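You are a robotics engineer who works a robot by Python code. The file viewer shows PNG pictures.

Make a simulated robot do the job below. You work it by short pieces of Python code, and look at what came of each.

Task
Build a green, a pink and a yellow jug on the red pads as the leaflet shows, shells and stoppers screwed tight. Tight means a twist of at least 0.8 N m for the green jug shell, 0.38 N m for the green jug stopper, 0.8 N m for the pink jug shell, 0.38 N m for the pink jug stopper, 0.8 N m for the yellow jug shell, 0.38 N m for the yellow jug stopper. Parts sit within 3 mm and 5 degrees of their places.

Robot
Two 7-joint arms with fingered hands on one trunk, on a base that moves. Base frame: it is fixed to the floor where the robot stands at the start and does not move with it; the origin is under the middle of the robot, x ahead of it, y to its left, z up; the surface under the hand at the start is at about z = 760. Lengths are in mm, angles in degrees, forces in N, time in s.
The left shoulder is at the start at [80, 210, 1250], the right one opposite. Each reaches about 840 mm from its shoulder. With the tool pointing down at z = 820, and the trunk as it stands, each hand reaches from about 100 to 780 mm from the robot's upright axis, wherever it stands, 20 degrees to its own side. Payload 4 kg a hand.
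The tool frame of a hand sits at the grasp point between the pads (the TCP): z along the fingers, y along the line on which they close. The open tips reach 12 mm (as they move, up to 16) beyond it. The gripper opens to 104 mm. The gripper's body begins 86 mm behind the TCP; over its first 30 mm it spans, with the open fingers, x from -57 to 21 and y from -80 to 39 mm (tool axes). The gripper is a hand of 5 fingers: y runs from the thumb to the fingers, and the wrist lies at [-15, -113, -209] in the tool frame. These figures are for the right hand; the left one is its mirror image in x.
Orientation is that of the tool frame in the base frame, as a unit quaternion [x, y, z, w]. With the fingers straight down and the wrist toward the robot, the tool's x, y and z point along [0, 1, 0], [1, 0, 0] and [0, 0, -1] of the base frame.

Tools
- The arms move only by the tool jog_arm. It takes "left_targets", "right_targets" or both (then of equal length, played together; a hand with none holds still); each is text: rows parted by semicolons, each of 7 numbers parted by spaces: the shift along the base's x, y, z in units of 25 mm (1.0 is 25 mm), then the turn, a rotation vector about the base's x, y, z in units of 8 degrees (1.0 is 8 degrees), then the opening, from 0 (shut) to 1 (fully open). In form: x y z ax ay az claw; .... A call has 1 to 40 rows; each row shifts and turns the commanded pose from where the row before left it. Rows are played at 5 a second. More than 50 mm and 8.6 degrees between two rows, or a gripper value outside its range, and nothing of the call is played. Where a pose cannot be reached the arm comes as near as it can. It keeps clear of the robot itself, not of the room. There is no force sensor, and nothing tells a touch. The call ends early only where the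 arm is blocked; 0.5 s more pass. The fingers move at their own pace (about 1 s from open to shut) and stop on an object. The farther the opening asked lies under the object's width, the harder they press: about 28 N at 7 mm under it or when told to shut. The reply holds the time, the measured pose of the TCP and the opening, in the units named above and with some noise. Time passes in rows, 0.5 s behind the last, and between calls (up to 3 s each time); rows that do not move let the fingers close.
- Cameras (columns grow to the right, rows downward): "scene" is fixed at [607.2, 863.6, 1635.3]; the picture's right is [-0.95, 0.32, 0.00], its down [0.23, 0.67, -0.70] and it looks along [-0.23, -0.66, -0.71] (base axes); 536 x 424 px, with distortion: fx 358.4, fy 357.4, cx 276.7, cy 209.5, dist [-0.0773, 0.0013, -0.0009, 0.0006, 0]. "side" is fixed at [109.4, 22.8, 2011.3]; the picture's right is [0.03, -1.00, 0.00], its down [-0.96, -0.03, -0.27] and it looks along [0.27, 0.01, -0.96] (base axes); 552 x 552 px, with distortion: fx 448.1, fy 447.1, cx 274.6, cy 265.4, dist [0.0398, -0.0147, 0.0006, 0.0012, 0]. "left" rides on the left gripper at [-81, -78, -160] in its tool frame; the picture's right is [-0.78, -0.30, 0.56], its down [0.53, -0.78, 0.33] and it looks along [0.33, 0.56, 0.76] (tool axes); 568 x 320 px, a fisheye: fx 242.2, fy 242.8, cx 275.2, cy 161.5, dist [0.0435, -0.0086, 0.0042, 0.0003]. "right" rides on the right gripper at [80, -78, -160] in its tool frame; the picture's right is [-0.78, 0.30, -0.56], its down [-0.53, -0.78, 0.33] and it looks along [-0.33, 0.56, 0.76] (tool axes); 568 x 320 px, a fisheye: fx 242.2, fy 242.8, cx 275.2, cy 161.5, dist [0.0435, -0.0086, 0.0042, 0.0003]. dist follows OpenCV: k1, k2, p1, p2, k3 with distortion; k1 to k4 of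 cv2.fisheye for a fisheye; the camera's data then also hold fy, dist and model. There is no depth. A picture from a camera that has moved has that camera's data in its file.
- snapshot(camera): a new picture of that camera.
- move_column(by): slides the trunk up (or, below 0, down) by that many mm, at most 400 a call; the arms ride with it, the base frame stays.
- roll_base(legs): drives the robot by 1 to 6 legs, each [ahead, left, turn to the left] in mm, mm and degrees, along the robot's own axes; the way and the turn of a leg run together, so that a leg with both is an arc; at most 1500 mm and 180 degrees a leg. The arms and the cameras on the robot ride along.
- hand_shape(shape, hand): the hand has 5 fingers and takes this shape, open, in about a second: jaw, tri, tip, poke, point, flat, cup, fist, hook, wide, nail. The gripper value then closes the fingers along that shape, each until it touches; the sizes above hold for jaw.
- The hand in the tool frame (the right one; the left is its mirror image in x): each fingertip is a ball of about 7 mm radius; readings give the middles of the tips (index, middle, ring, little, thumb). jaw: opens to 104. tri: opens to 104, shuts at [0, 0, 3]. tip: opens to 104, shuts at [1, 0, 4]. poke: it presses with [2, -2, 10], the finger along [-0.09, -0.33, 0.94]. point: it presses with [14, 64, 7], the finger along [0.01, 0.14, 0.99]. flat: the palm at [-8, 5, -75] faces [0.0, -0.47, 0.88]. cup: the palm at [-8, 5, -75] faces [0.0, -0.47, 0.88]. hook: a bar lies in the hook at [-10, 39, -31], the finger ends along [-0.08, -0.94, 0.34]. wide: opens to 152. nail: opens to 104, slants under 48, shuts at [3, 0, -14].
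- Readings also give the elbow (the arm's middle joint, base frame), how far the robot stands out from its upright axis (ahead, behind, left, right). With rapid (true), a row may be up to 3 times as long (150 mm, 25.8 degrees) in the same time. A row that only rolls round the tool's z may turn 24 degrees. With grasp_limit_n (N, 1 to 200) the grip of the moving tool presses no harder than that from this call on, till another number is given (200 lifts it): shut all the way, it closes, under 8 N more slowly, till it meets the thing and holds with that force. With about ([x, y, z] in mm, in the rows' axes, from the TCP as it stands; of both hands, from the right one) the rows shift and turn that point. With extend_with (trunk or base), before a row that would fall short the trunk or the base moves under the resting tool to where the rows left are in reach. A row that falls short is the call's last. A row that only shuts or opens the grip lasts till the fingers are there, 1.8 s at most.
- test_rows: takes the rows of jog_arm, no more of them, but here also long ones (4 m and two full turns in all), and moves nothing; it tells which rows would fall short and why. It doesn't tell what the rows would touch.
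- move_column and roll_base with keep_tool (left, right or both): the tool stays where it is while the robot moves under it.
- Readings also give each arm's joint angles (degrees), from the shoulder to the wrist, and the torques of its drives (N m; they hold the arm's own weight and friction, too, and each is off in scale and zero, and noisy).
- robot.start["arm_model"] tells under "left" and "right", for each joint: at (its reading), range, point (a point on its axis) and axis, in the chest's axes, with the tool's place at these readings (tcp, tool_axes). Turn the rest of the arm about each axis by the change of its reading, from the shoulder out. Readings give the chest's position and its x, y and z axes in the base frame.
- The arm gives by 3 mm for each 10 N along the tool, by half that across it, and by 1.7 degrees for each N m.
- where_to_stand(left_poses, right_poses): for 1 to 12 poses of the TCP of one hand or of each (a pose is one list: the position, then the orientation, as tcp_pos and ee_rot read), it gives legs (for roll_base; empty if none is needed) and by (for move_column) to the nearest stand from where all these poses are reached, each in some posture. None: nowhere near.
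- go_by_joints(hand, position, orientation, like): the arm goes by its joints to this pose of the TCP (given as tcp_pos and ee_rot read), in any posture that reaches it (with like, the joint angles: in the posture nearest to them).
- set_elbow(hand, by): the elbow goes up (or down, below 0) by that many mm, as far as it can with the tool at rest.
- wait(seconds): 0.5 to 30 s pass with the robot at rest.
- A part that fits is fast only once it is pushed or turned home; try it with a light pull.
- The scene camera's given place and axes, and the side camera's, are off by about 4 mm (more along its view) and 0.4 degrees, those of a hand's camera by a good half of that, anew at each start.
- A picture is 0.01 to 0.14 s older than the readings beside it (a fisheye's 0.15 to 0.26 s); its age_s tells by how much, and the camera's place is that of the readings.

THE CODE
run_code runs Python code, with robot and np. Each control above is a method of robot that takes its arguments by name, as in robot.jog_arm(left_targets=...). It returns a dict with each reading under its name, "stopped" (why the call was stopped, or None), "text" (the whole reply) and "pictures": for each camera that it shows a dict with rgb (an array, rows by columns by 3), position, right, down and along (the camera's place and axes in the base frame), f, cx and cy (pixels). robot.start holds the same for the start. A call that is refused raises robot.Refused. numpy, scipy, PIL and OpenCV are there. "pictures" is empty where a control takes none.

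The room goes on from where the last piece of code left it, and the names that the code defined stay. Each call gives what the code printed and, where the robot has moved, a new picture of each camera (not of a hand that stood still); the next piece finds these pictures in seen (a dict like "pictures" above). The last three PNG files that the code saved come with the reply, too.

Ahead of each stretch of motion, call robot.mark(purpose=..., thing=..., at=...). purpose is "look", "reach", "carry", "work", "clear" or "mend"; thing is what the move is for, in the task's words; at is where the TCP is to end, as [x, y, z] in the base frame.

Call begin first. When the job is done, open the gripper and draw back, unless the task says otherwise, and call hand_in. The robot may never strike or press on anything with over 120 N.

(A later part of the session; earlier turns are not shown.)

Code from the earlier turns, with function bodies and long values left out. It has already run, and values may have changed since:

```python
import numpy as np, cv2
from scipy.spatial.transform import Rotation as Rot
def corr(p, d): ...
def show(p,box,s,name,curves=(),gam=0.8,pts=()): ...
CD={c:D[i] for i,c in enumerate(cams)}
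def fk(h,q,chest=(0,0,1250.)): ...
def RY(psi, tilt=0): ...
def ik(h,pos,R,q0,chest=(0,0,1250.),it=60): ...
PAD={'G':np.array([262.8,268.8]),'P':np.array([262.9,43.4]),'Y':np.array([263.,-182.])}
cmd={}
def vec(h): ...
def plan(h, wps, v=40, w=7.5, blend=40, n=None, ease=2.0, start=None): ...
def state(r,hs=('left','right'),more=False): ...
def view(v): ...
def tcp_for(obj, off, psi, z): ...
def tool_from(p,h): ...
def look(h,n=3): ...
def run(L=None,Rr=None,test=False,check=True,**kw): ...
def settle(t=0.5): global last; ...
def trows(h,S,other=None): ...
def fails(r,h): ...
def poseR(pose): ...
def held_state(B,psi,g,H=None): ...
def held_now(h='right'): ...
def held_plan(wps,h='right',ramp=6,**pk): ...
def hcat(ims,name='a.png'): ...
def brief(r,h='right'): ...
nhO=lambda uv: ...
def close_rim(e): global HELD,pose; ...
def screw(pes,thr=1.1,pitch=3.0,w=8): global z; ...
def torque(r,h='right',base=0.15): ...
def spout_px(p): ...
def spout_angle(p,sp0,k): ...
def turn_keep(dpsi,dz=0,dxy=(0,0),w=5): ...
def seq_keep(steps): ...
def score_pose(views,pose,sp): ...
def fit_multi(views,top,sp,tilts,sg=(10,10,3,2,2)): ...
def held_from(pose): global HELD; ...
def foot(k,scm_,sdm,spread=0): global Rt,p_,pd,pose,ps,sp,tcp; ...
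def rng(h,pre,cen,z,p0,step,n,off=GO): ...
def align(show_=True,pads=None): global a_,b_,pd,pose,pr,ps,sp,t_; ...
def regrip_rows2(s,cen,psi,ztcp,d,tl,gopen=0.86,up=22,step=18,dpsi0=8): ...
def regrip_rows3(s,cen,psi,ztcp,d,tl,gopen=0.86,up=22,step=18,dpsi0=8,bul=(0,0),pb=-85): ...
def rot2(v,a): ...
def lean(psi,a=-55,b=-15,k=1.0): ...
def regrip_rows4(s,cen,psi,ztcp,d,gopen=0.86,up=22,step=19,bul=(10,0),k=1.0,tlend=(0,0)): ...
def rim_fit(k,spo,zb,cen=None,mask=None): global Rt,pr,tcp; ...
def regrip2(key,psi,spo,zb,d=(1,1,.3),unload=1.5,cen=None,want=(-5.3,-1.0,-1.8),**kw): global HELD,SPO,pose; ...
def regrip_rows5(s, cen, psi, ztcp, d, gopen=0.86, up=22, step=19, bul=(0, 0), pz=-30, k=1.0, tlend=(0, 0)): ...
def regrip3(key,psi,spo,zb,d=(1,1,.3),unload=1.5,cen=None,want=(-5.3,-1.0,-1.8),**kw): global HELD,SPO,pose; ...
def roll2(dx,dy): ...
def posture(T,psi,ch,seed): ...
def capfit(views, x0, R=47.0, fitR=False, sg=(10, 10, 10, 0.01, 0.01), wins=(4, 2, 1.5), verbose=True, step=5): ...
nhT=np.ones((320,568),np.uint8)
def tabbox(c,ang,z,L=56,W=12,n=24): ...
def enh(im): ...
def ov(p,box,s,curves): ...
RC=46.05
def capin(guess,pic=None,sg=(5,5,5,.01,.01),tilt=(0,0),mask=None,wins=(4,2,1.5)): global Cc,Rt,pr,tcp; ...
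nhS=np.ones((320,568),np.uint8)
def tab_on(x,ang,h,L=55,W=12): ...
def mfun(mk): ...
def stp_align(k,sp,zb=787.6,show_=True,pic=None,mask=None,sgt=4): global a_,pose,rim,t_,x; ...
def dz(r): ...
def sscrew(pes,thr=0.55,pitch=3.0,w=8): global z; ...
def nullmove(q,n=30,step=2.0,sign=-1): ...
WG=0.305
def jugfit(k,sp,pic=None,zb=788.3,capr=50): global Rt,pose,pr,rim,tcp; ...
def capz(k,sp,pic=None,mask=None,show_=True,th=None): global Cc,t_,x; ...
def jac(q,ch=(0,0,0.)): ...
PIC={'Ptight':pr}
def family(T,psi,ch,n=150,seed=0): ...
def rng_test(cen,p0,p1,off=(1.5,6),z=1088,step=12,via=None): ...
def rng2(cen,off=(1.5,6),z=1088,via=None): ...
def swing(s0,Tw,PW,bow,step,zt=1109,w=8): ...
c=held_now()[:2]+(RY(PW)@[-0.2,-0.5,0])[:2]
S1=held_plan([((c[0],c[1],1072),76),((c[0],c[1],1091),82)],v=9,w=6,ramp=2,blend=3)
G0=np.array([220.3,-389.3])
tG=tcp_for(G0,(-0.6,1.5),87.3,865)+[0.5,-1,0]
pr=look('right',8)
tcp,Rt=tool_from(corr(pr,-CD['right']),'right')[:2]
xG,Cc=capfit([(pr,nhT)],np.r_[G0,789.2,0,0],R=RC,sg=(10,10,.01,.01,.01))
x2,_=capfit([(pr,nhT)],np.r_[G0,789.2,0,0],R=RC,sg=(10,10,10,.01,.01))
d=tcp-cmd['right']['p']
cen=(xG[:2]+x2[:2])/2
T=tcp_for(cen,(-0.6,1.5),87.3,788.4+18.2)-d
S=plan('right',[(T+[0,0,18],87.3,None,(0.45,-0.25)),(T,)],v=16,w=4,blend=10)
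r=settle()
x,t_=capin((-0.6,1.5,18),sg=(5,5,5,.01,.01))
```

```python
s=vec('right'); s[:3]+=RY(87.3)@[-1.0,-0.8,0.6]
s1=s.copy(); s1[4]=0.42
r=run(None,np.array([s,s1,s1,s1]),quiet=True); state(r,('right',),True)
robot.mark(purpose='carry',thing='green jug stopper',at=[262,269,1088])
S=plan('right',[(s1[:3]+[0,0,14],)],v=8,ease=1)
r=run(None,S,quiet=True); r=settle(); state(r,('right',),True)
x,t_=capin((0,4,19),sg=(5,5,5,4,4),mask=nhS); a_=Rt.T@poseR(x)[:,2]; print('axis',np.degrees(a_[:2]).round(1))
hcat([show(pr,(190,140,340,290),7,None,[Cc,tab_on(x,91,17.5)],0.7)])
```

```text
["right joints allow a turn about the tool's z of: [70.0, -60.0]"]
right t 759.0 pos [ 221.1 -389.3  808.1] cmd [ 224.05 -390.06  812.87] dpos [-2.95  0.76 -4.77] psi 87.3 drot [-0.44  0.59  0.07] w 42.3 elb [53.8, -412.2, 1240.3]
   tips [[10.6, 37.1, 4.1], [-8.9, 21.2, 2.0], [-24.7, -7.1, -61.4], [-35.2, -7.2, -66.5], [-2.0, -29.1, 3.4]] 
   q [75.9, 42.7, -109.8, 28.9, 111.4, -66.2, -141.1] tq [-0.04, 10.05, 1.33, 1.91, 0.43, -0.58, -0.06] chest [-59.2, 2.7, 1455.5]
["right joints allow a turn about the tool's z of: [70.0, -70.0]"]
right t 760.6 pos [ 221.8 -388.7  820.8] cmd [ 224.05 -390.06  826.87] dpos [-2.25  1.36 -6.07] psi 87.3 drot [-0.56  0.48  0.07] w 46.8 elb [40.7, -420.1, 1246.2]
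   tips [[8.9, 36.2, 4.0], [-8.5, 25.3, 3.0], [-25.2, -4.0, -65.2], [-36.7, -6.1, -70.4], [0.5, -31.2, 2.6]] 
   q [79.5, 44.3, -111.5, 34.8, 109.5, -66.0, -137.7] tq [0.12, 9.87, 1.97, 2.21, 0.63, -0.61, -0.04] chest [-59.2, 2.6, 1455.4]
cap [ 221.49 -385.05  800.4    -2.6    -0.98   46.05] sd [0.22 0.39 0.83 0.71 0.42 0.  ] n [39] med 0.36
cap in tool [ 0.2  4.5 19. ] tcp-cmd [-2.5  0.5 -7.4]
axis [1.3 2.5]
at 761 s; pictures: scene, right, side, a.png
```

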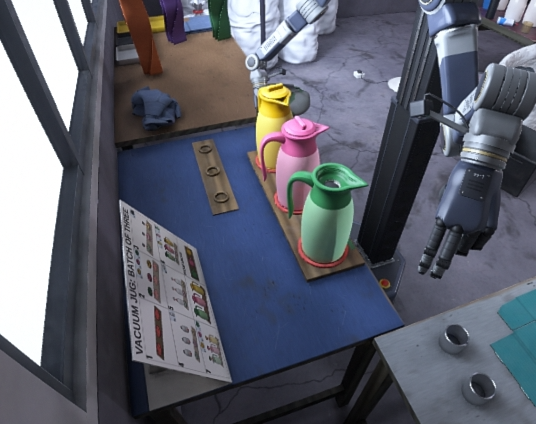

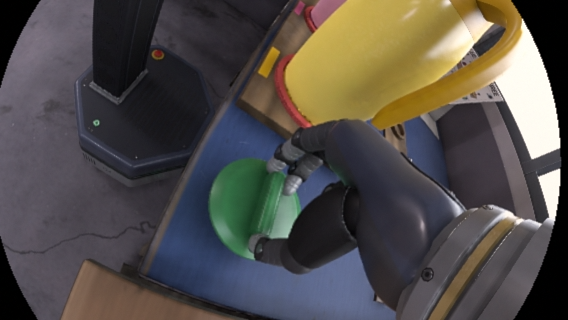

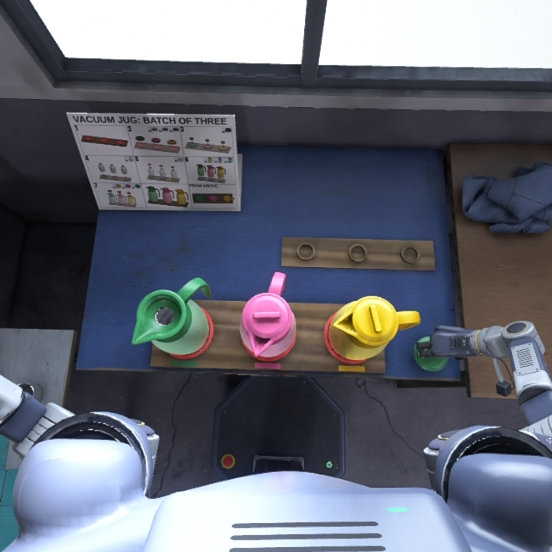

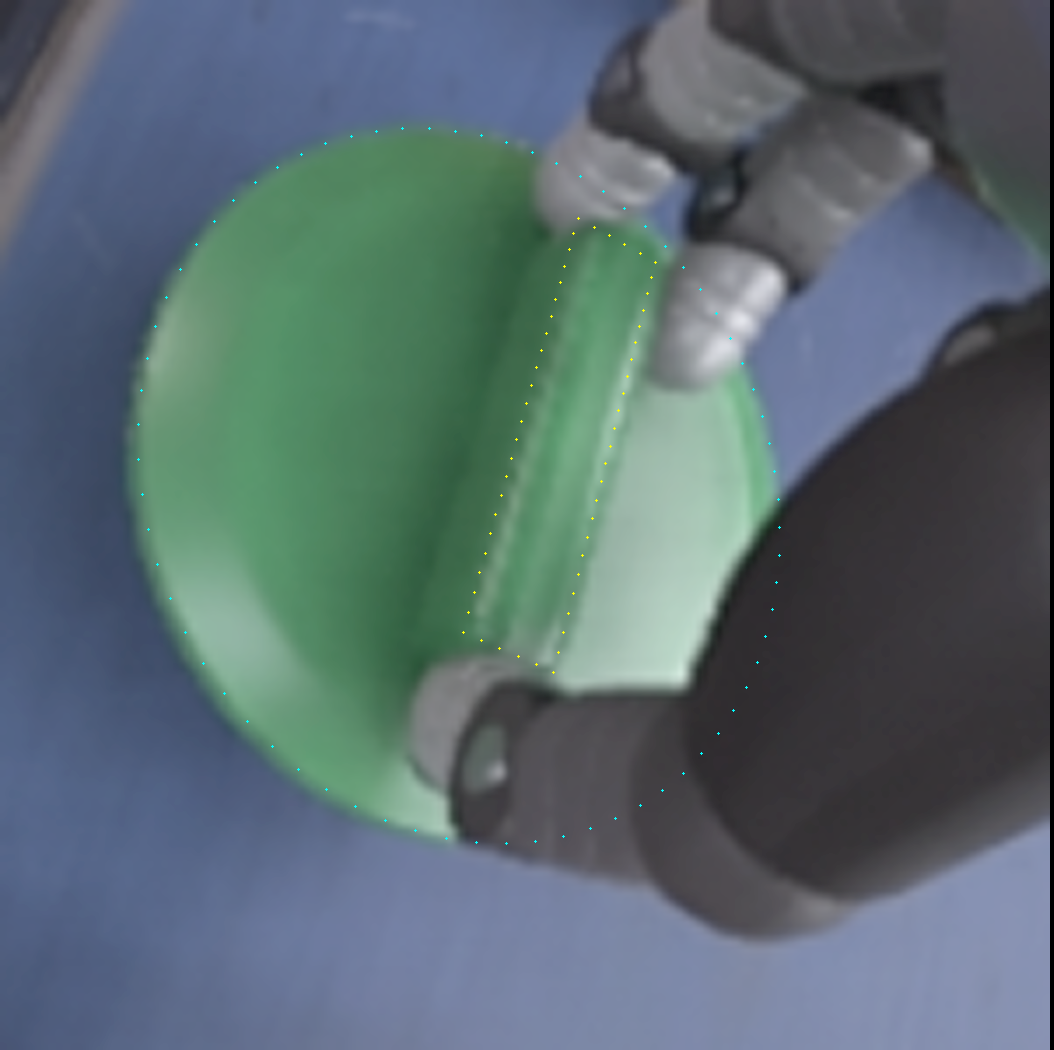

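```python
HELD=dict(bot=np.array([0.2,4.7,19.5]),a=np.array([0,0,-1.]))
q0=np.array(r['right_joint angles']); ch=np.array(r['chest position'])
def carryG(dx,dy,p0):
    B=np.array([PAD['G'][0]-dx,PAD['G'][1]-dy,1138.])
    return held_plan([((218,-392,1135),95),((B[0],-150,1142),87+(p0-87)*.5),(B,p0)],v=36,w=6,blend=60),B
for dx,dy in [(0,100),(0,130),(0,160),(0,220),(60,100),(60,130),(60,160)]:
  for p0 in (170,200):
    S,B=carryG(dx,dy,p0)
    Tt=[held_state((B[0],B[1],1070),p,.42) for p in np.arange(p0,p0-245,-10)]
    rr=trows('right',list(S[1::2])+[S[-1]]+Tt); f,why=fails(rr,'right')
    q=q0.copy(); Q=[]
    for s in list(S)+Tt:
        q,e=ik('right',s[:3],RY(s[3]),q,ch); Q.append(np.r_[q,fk('right',q,ch)[2][3]])
    Q=np.array(Q)[len(S):]
    print((dx,dy),p0,'fail',f[:2],why[:50],'j6 max %.0f'%Q[:,5].max(),'j4 min %.0f'%Q[:,3].min(),'maxstep %.0f'%abs(np.diff(Q[:,:7],axis=0)).max(),'elbow z',Q[:,9].min().round(0),Q[-1,:7].round(0))
```

```text
(0, 100) 170 fail []  j6 max -30 j4 min 43 maxstep 26 elbow z 1296.0 [ -46.   68.  -81.   43.   55. -115.  158.]
(0, 100) 200 fail []  j6 max -30 j4 min 24 maxstep 26 elbow z 1296.0 [ -40.   60.  -76.   63.   32. -115.  134.]
(0, 130) 170 fail []  j6 max -31 j4 min 51 maxstep 25 elbow z 1268.0 [ -39.   69.  -88.   54.   61. -115.  163.]
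(0, 130) 200 fail []  j6 max -32 j4 min 37 maxstep 25 elbow z 1268.0 [ -33.   62.  -86.   71.   40. -115.  140.]
(0, 160) 170 fail []  j6 max -33 j4 min 58 maxstep 24 elbow z 1245.0 [ -32.   69.  -92.   63.   64. -115.  167.]
(0, 160) 200 fail []  j6 max -34 j4 min 47 maxstep 23 elbow z 1244.0 [ -27.   64.  -92.   79.   43. -115.  144.]
(0, 220) 170 fail []  j6 max -36 j4 min 70 maxstep 43 elbow z 1163.0 [ -94.   38.   50.   78.  -66. -115.  101.]
(0, 220) 200 fail []  j6 max -37 j4 min 62 maxstep 43 elbow z 1163.0 [ -75.   20.   12.   92.  -45. -115.   86.]
(60, 100) 170 fail []  j6 max -36 j4 min 51 maxstep 22 elbow z 1254.0 [ -48.   70.  -89.   51.   67. -115.  170.]
(60, 100) 200 fail []  j6 max -35 j4 min 43 maxstep 23 elbow z 1257.0 [ -43.   66.  -89.   67.   49. -115.  149.]
(60, 130) 170 fail []  j6 max -37 j4 min 59 maxstep 21 elbow z 1229.0 [ -42.   70.  -92.   59.   69. -115.  172.]
(60, 130) 200 fail []  j6 max -37 j4 min 52 maxstep 22 elbow z 1231.0 [ -38.   66.  -94.   76.   52. -115.  154.]
(60, 160) 170 fail []  j6 max -39 j4 min 69 maxstep 39 elbow z 1167.0 [-103.   47.   56.   69.  -72. -115.  111.]
(60, 160) 200 fail []  j6 max -39 j4 min 61 maxstep 39 elbow z 1167.0 [ -99.   29.   30.   83.  -54. -115.   92.]
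at 761 s; pictures: scene, side
```

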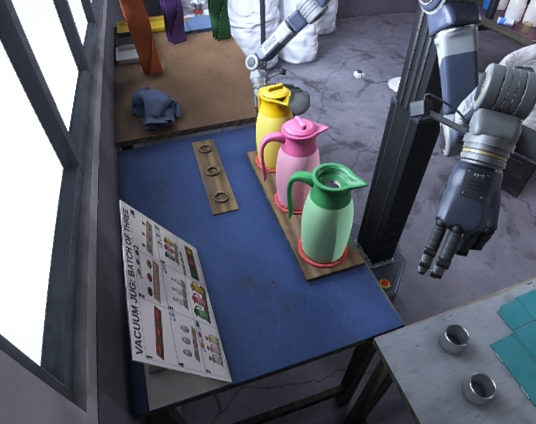

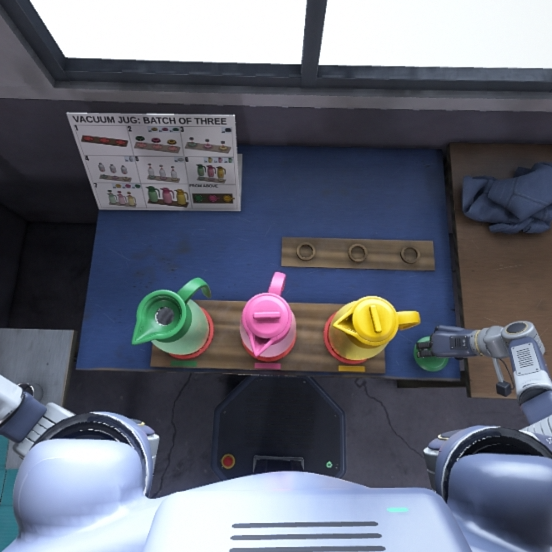

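```python
B=np.array([PAD['G'][0]+1,PAD['G'][1]-160-1,1140.])
S=held_plan([((217,-394,1146),92),((B[0],-150,1146),150),(B,200)],v=34,w=6.5,blend=55); print(len(S),S[:,:4].round(0).tolist())
r=run(None,S,quiet=True); state(r,('right',),True)
x,t_=capin(HELD['bot'],sg=(5,5,5,4,4),mask=nhS)
```

```text
28 [[224.0, -390.0, 835.0, 87.0], [223.0, -391.0, 861.0, 88.0], [223.0, -392.0, 894.0, 88.0], [222.0, -393.0, 928.0, 89.0], [221.0, -393.0, 962.0, 89.0], [221.0, -394.0, 996.0, 90.0], [220.0, -395.0, 1029.0, 90.0], [219.0, -396.0, 1063.0, 91.0], [219.0, -397.0, 1097.0, 91.0], [219.0, -396.0, 1130.0, 92.0], [222.0, -378.0, 1157.0, 97.0], [227.0, -351.0, 1165.0, 103.0], [233.0, -324.0, 1166.0, 110.0], [238.0, -297.0, 1166.0, 116.0], [244.0, -269.0, 1166.0, 123.0], [250.0, -242.0, 1166.0, 129.0], [255.0, -214.0, 1166.0, 135.0], [260.0, -186.0, 1165.0, 142.0], [264.0, -157.0, 1165.0, 148.0], [267.0, -126.0, 1165.0, 155.0], [268.0, -93.0, 1164.0, 161.0], [268.0, -59.0, 1163.0, 168.0], [268.0, -25.0, 1163.0, 174.0], [268.0, 9.0, 1162.0, 181.0], [268.0, 42.0, 1161.0, 187.0], [268.0, 76.0, 1160.0, 194.0], [268.0, 102.0, 1160.0, 198.0], [268.0, 110.0, 1160.0, 200.0]]
["right joints allow a turn about the tool's z of: [110.0, -60.0]"]
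right t 766.7 pos [ 265.6  110.5 1153.5] cmd [ 267.58  110.06 1159.5 ] dpos [-1.98  0.44 -6.  ] psi 200.0 drot [-0.17 -0.44 -0.21] w 46.4 elb [301.1, -128.3, 1409.8]
   tips [[9.5, 35.7, 3.6], [-9.3, 25.8, 3.6], [-25.2, -4.0, -65.2], [-36.7, -6.1, -70.4], [0.0, -30.9, 3.2]] 
   q [-19.0, 81.1, -95.0, 55.4, 115.3, -102.3, -123.8] tq [0.2, 14.4, 3.97, 0.69, 0.73, -0.43, -0.05] chest [-58.5, 5.3, 1454.8]
cap [ 261.71  108.29 1132.48   -0.5    -0.22   46.05] sd [0.27 0.09 0.58 0.48 0.56 0.  ] n [39] med 0.28
cap in tool [ 0.2  3.7 20.9] tcp-cmd [-2.7 -0.3 -6.1]
at 767 s; pictures: scene, right, side
```

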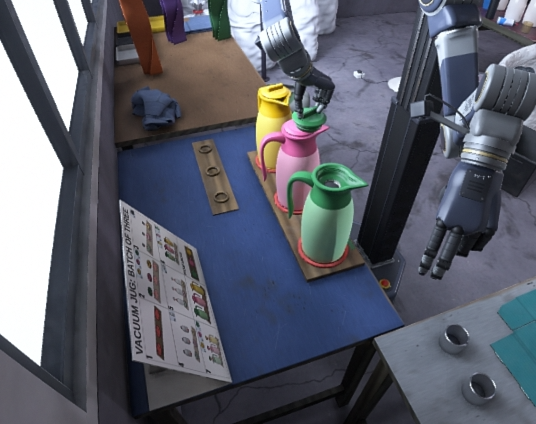

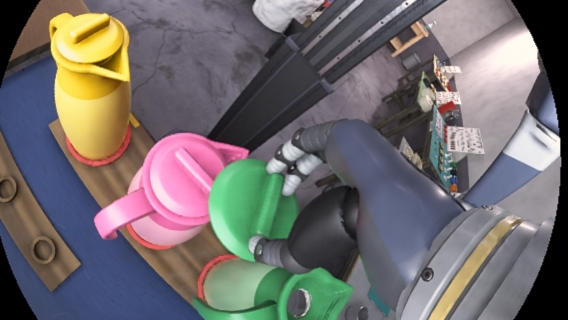

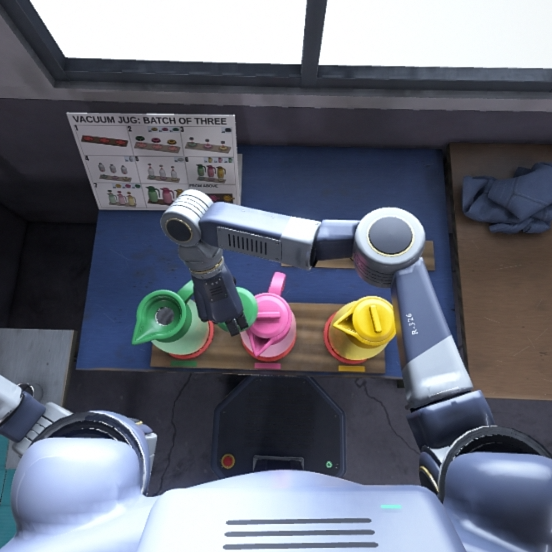

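```python
r=roll2(0,160); print(r['robot x, y, heading']); r=settle(); brief(r); print(held_now())
HELD=dict(bot=np.array([0.2,4.0,20.5]),a=np.array([0,0,-1.]))
stp_align('G',143,zb=788.5)
```

```text
base [-61.3   2.9  -0.1] -> [-64.6 165.1   0. ]
left t 768.9 pos [ 267.   782.8 1199.6] cmd [ 261.83  781.06 1199.  ] dpos [5.17 1.74 0.6 ] psi 45.3 drot [-0.12  0.3  -0.23] w 81.6 elb [21.1, 548.6, 1208.7]
right t 768.9 pos [ 264.5  275.1 1154.4] cmd [ 264.28  272.26 1159.5 ] dpos [ 0.22  2.84 -5.1 ] psi 200.0 drot [-0.33 -0.47 -0.05] w 46.5 elb [305.4, 31.2, 1410.3]
left t 769.4 pos [ 267.3  782.2 1200.4] cmd [ 263.21  782.11 1199.  ] dpos [4.09 0.09 1.4 ] psi 45.3 drot [-0.12  0.3  -0.27] w 81.6 elb [21.9, 547.9, 1212.5]
right t 769.4 pos [ 263.   272.9 1153.7] cmd [ 268.33  272.59 1159.5 ] dpos [-5.33  0.31 -5.8 ] psi 200.2 drot [-0.23 -0.54 -0.13] w 46.5 elb [302.5, 32.6, 1411.6]
[-58.2, 166.5, 1454.7]
[-64.5, 164.9, 0.0]
t 769.9 Bz 1140.0 psi 200.2 dpos [-3.6  0.2 -4.8] lag [-0.23 -0.54 -0.22] w 46.5 tq [-0.01, 14.64, 3.99, 0.82, 0.79, -0.53, 0.0] thumb [0.9, -30.6, 3.0] idx [9.5, 35.7, 3.6]
[ 263.99  270.78 1140.  ]
cap [ 263.17  269.12 1135.27    0.45   -1.59   46.05] sd [0.48 0.12 0.99 0.52 0.75 0.  ] n [39] med 0.59
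cap in tool [ 1.1  3.2 19. ] tcp-cmd [-2.7 -1.3 -5.2]
axis in tool [0.2 1.2]
shell [262.82 270.76 790.52   0.19   0.1 ] sd [0.28 0.38 0.74 0.1  0.08] n [71] med 0.68
score 0.80 rim [ 263.3  269.8 1063.8] cap-rim [-0.1 -0.7 71.5] tilt [ 0.4 -1.6]
at 770 s; pictures: scene, right, left, side, a.png
```

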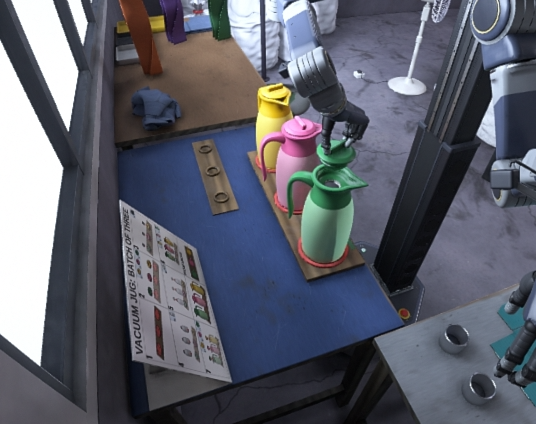

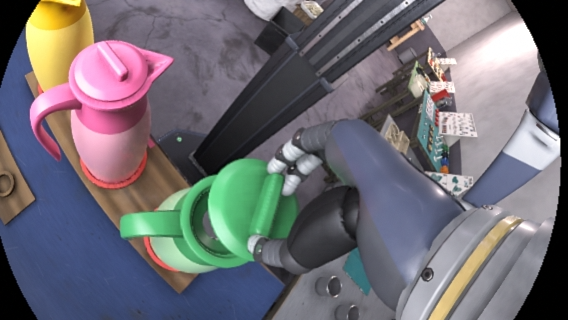

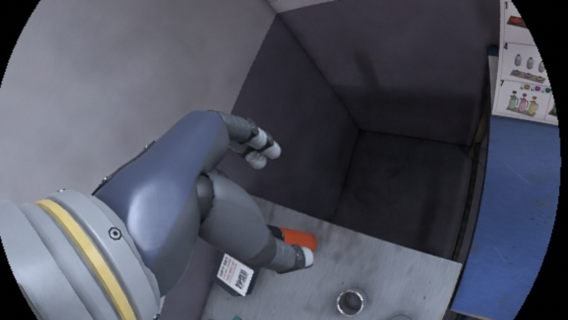

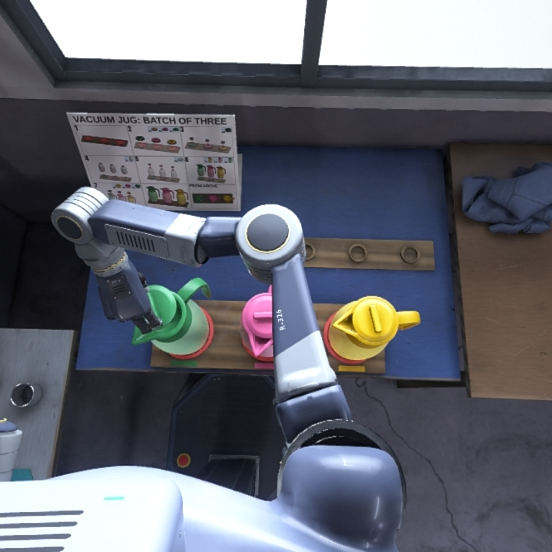

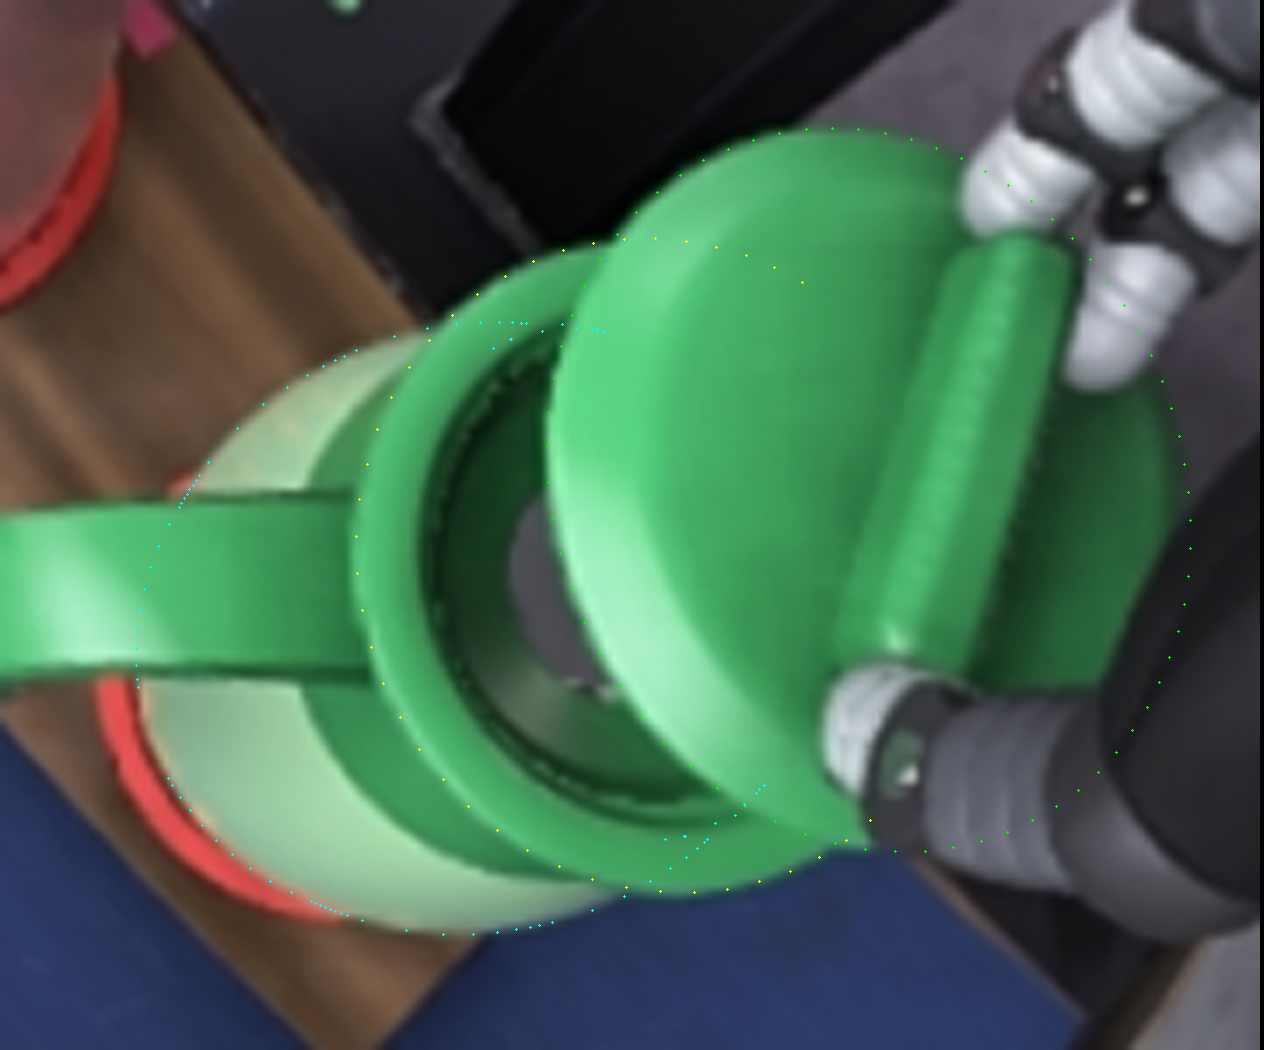

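```python
HELD=dict(bot=np.array([0.5,3.8,20.]),a=np.array([0,0,-1.]))
b=held_now(); c=b[:2]+[0.8,0.7]; print(b,c)
r=run(None,held_plan([((c[0],c[1],1104),200),((c[0],c[1],1086),200)],v=12,ramp=2,blend=3,ease=3),quiet=True); r=settle(); brief(r)
stp_align('G',143,zb=788.5,sgt=1)
```

```text
[ 264.94  270.81 1139.5 ] [265.74 271.51]
["right joints allow a turn about the tool's z of: [100.0, -60.0]"]
t 773.2 Bz 1086.0 psi 200.0 dpos [-5.6 -0.3 -4.5] lag [-0.23 -0.54  0.04] w 46.6 tq [0.39, 14.94, 3.91, 1.1, 0.75, -0.59, -0.02] thumb [-0.4, -31.8, 3.3] idx [9.5, 35.7, 3.6]
cap [ 261.35  270.12 1079.52   -0.03    0.61   46.05] sd [0.3  0.1  0.72 0.58 0.56 0.  ] n [39] med 0.41
cap in tool [ 0.3  4.  21.2] tcp-cmd [-4.3 -1.5 -5.2]
axis in tool [ 0.6 -1. ]
shell [261.73 271.17 788.85   0.19  -0.11] sd [0.27 0.35 0.61 0.1  0.09] n [67] med 0.33
score 0.83 rim [ 261.2  270.2 1062.1] cap-rim [ 0.1 -0.1 17.4] tilt [-0.   0.6]
at 773 s; pictures: scene, right, side, a.png
```

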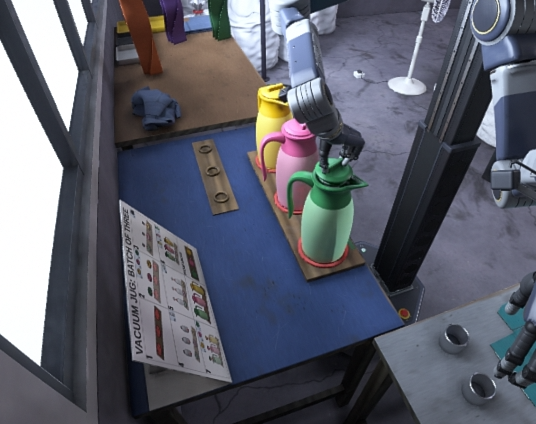

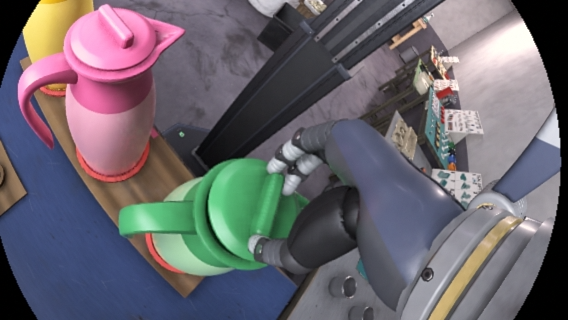

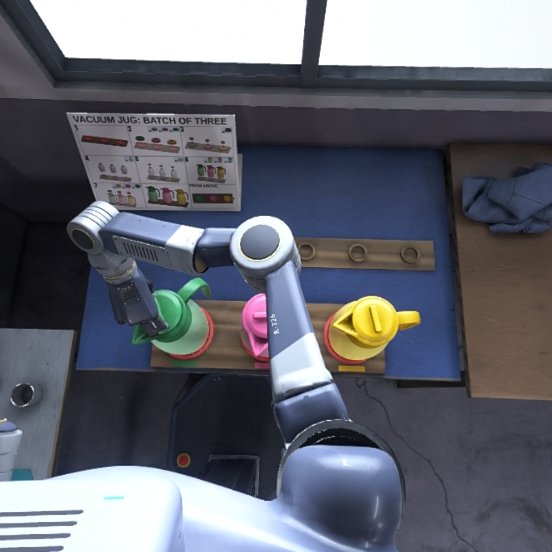

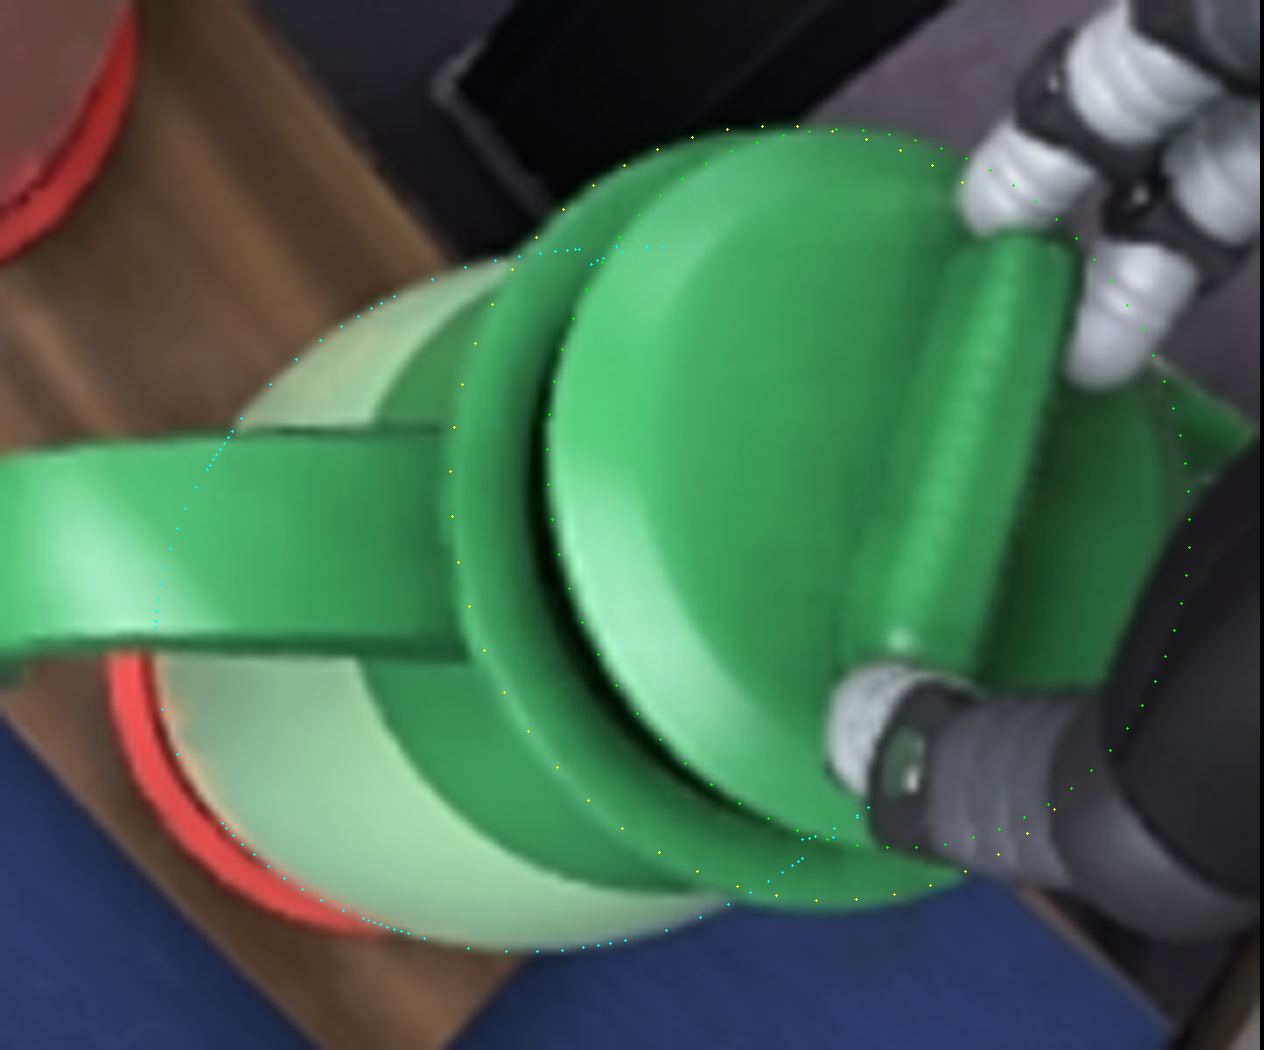

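```python
r=run(None,held_plan([((c[0],c[1],1073.5),200)],v=4,ramp=2,blend=1,ease=1.5),quiet=True); r=settle(); brief(r)
stp_align('G',143,zb=788.5,sgt=2); PIC['Gcontact']=pr
```

```text
["right joints allow a turn about the tool's z of: [100.0, -60.0]"]
t 775.2 Bz 1073.5 psi 200.0 dpos [-4.6  0.9 -3.3] lag [-0.16 -0.03 -0.05] w 46.1 tq [1.02, 13.0, 2.79, 0.72, 0.08, -0.33, -0.03] thumb [-0.4, -31.8, 3.3] idx [9.2, 35.6, 4.0]
cap [ 261.86  270.58 1068.9     0.68    0.99   46.05] sd [0.3  0.09 0.61 0.5  0.63 0.  ] n [38] med 0.31
cap in tool [-0.2  3.7 20.4] tcp-cmd [-3.8 -1.6 -4.2]
axis in tool [ 1.2 -0.9]
shell [262.82 271.27 788.09   0.36  -0.01] sd [0.25 0.35 0.56 0.09 0.09] n [69] med 0.43
score 0.82 rim [ 262.8  269.5 1061.4] cap-rim [-0.9  1.   7.5] tilt [0.7 1. ]
at 775 s; pictures: scene, right, side, a.png
```

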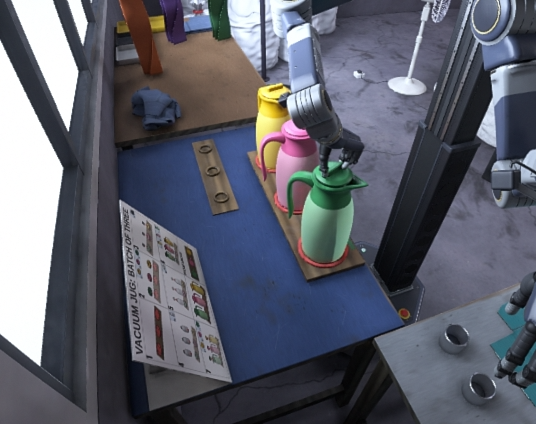

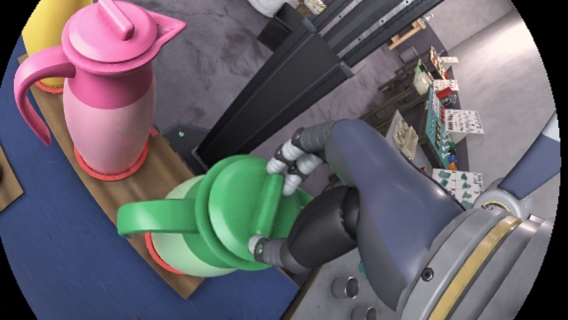

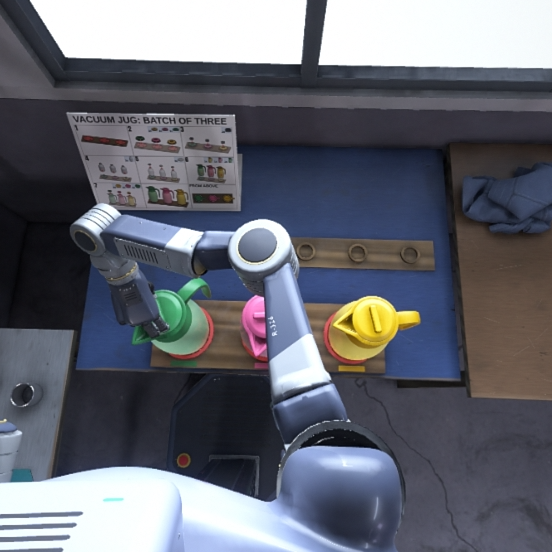

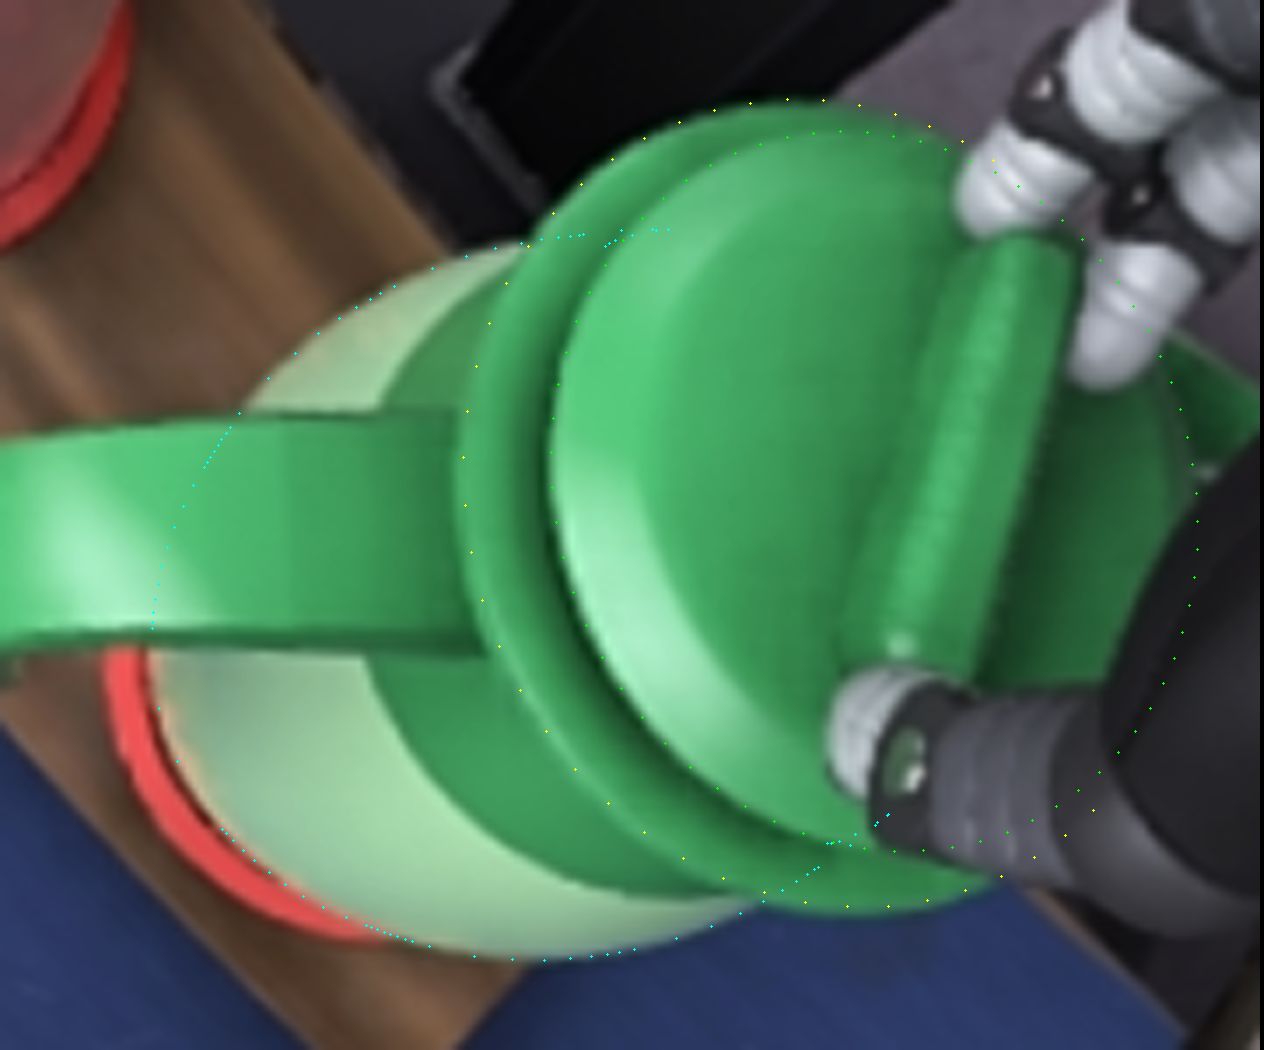

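```python
robot.mark(purpose='work',thing='green jug stopper',at=[262,269,1087])
z=1073.; L0=-0.1
sscrew([130,50,-40],thr=0.7,pitch=4.0,w=7.5)
r=settle(); brief(r); print(r['right_joint angles'],r['right_elbow'])
stp_align('G',143,zb=788.5,sgt=2)
```

```text
["right joints allow a turn about the tool's z of: [30.0, -130.0]"]
t 777.7 Bz 1072.2 psi 130.0 dpos [-4.   1.  -2.9] lag [ 0.03  0.25 -0.01] w 46.1 tq [-0.1, 9.41, 3.14, 2.26, 0.6, -0.16, 0.16] thumb [-0.4, -31.8, 3.3] idx [9.2, 35.6, 4.0]
    mid [-9.0, 26.0, 2.9] T 0.05 0.20
["right joints allow a turn about the tool's z of: [70.0, -40.0]"]
t 780.3 Bz 1071.3 psi 50.0 dpos [-3.2 -0.6 -2.8] lag [0.34 0.61 0.01] w 46.0 tq [-0.6, 7.06, 3.16, 4.03, 0.06, 0.38, 0.12] thumb [-0.4, -31.8, 3.3] idx [8.7, 34.6, 4.2]
    mid [-9.0, 26.0, 2.9] T 0.07 0.15
["right joints allow a turn about the tool's z of: [30.0, -140.0]"]
t 783.4 Bz 1070.3 psi -40.0 dpos [-3.5 -1.6 -3.3] lag [ 0.55 -0.37 -0.2 ] w 46.7 tq [0.15, 10.13, 3.78, 2.37, 0.05, 0.26, 0.09] thumb [-0.4, -31.8, 3.3] idx [8.4, 35.9, 4.6]
    mid [-9.0, 26.0, 2.9] T -0.06 0.11
t 783.9 Bz 1070.3 psi -40.0 dpos [-3.5 -2.  -3.3] lag [ 0.4  -0.32 -0.2 ] w 46.7 tq [-0.25, 10.77, 3.63, 2.62, -0.12, 0.45, 0.06] thumb [-0.4, -31.8, 3.3] idx [8.4, 35.9, 4.6]
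[-25.6, 61.3, -90.1, 80.3, 40.0, -115.8, 143.4] [264.4, 50.7, 1311.0]
cap [ 262.06  270.04 1071.51    0.94    1.9    46.05] sd [0.27 0.52 1.02 0.7  1.3  0.  ] n [38] med 0.66
cap in tool [ 0.1  2.4 15.8] tcp-cmd [-2.4 -2.2 -3.1]
axis in tool [1.1 2.1]
shell [263.58 269.29 788.92  -0.02  -0.05] sd [0.26 0.23 0.73 0.08 0.1 ] n [80] med 0.42
score 0.81 rim [ 263.3  269.4 1062.2] cap-rim [-1.3  0.7  9.3] tilt [0.9 1.9]
at 784 s; pictures: scene, right, side, a.png
```

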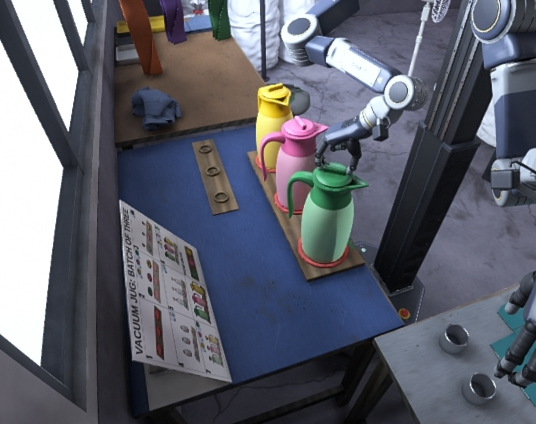

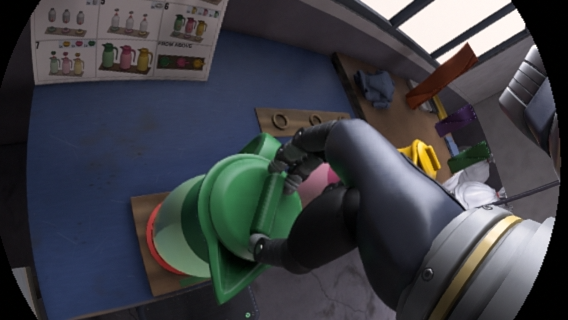

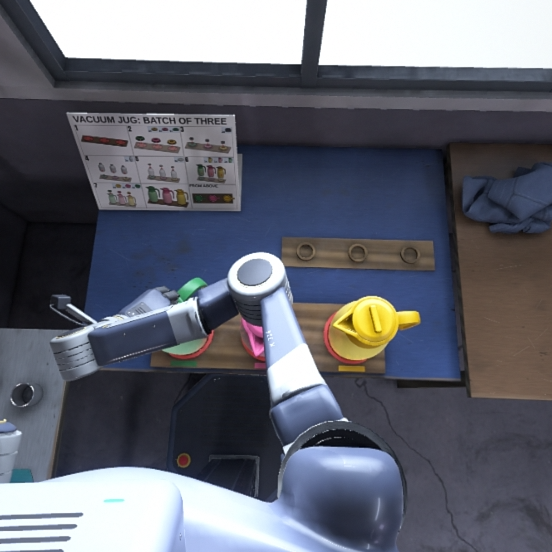

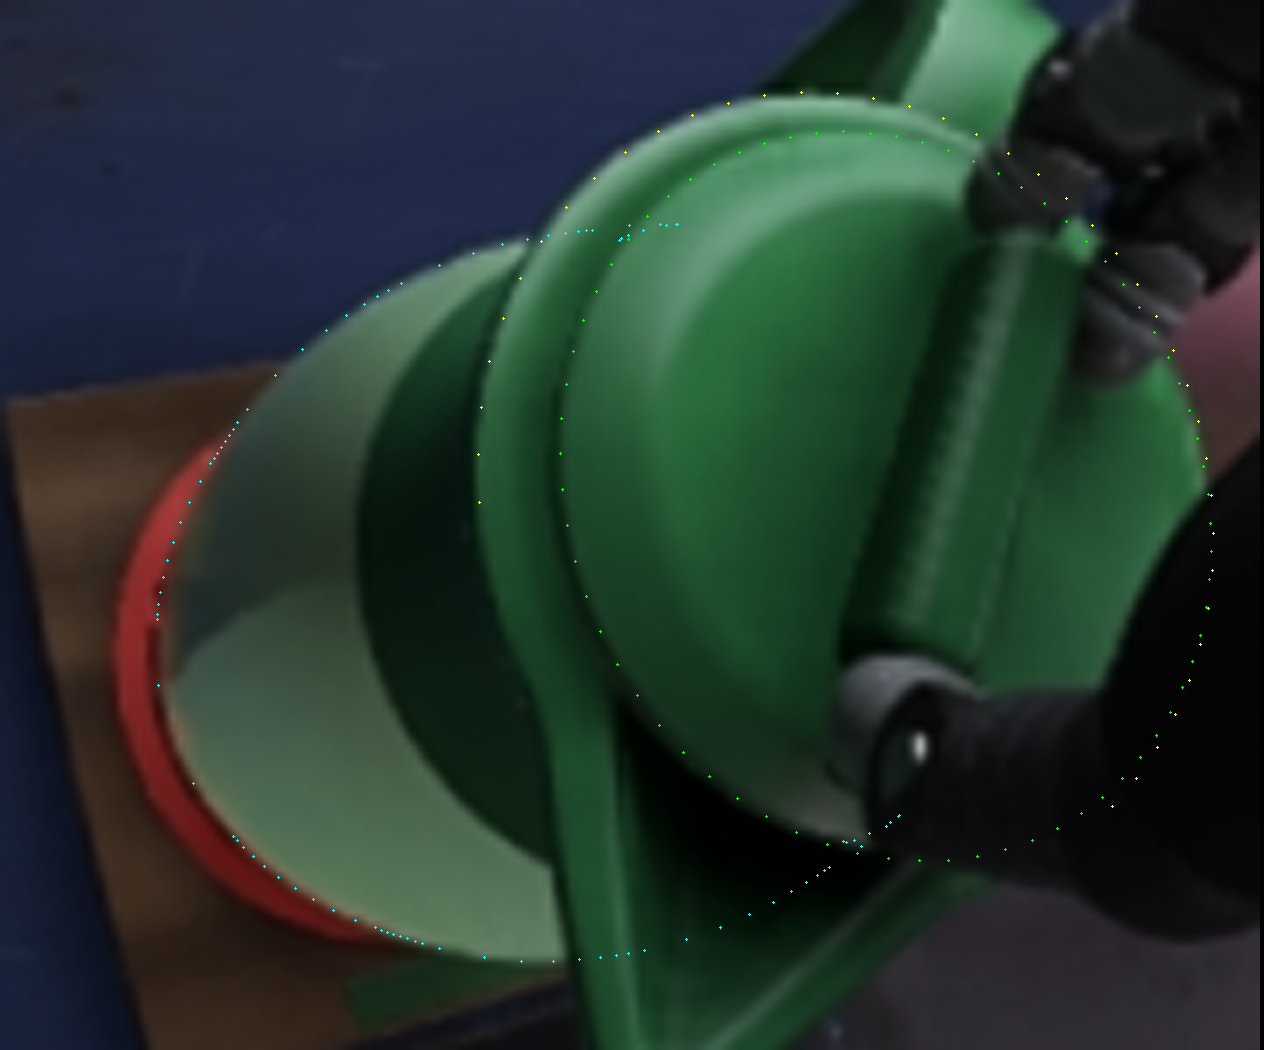

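```python
s0=vec('right'); s0[4]=0.6; PW=203.
cW=c+[0.3,0.]
Tw=tcp_for(cW,(-4.1,-0.9),PW,1110.)
S=plan('right',[(s0[:3]+[0,0,18],-40),(Tw,60,WG),(Tw,PW)],start=s0,v=9,w=8.3,blend=5,ease=1.5); print(len(S)); print(S[:4].round(1))
t=trows('right',np.r_[[s0],S])['text']; print(t[:200])
if 'every row is in reach' in t:
    robot.mark(purpose='reach',thing='green jug stopper',at=[float(Tw[0]-3),float(Tw[1]),1087.])
    r=run(None,np.array([s0]),quiet=True)
    r=run(None,S,quiet=True); r=settle(); state(r,('right',),True)
    h=capz('G',143,th=143)
```

```text
33
[[ 262.5  273.6 1093.2  -40.     0.6    0.     0. ]
 [ 262.5  273.6 1102.   -40.     0.6    0.     0. ]
 [ 262.8  273.2 1106.4  -33.6    0.6    0.     0. ]
 [ 263.1  272.7 1107.5  -25.5    0.6    0.     0. ]]
every row is in reach
right fingertips at the last pose, as now bent (base frame): [[233.0, 245.0, 1100.0], [235.0, 266.0, 1101.0], [256.0, 292.0, 1170.0], [253.0, 304.0, 1174.0], [291.0, 279.0, 1102.
["right joints allow a turn about the tool's z of: [30.0, -140.0]"]
["right joints allow a turn about the tool's z of: [120.0, -140.0]"]
right t 792.9 pos [ 262.4  266.5 1104.4] cmd [ 266.81  267.38 1110.  ] dpos [-4.41 -0.88 -5.6 ] psi 203.0 drot [-0.19 -0.29 -0.32] w 33.9 elb [297.2, 67.6, 1460.4]
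   tips [[8.9, 22.7, 3.9], [-8.6, 23.3, 3.7], [-25.5, -6.8, -55.2], [-35.9, -7.8, -61.0], [0.3, -24.5, 3.1]] 
   q [-25.3, 89.3, -125.1, 52.7, -40.5, 88.3, 43.0] tq [-0.35, 14.92, 3.29, -0.75, 0.69, 0.56, 0.04] chest [-58.2, 166.8, 1453.5]
shell [262.38 271.53 788.93   0.16   0.14] sd [0.26 0.34 0.64 0.09 0.08] n [68] med 0.49
score 0.88 cap above rim 8.00 (0.38) in tool [-4.7 -1.3 33.9] tcp-cmd [-3.3 -1.3 -5.9]
at 793 s; pictures: scene, right, side, a.png
```

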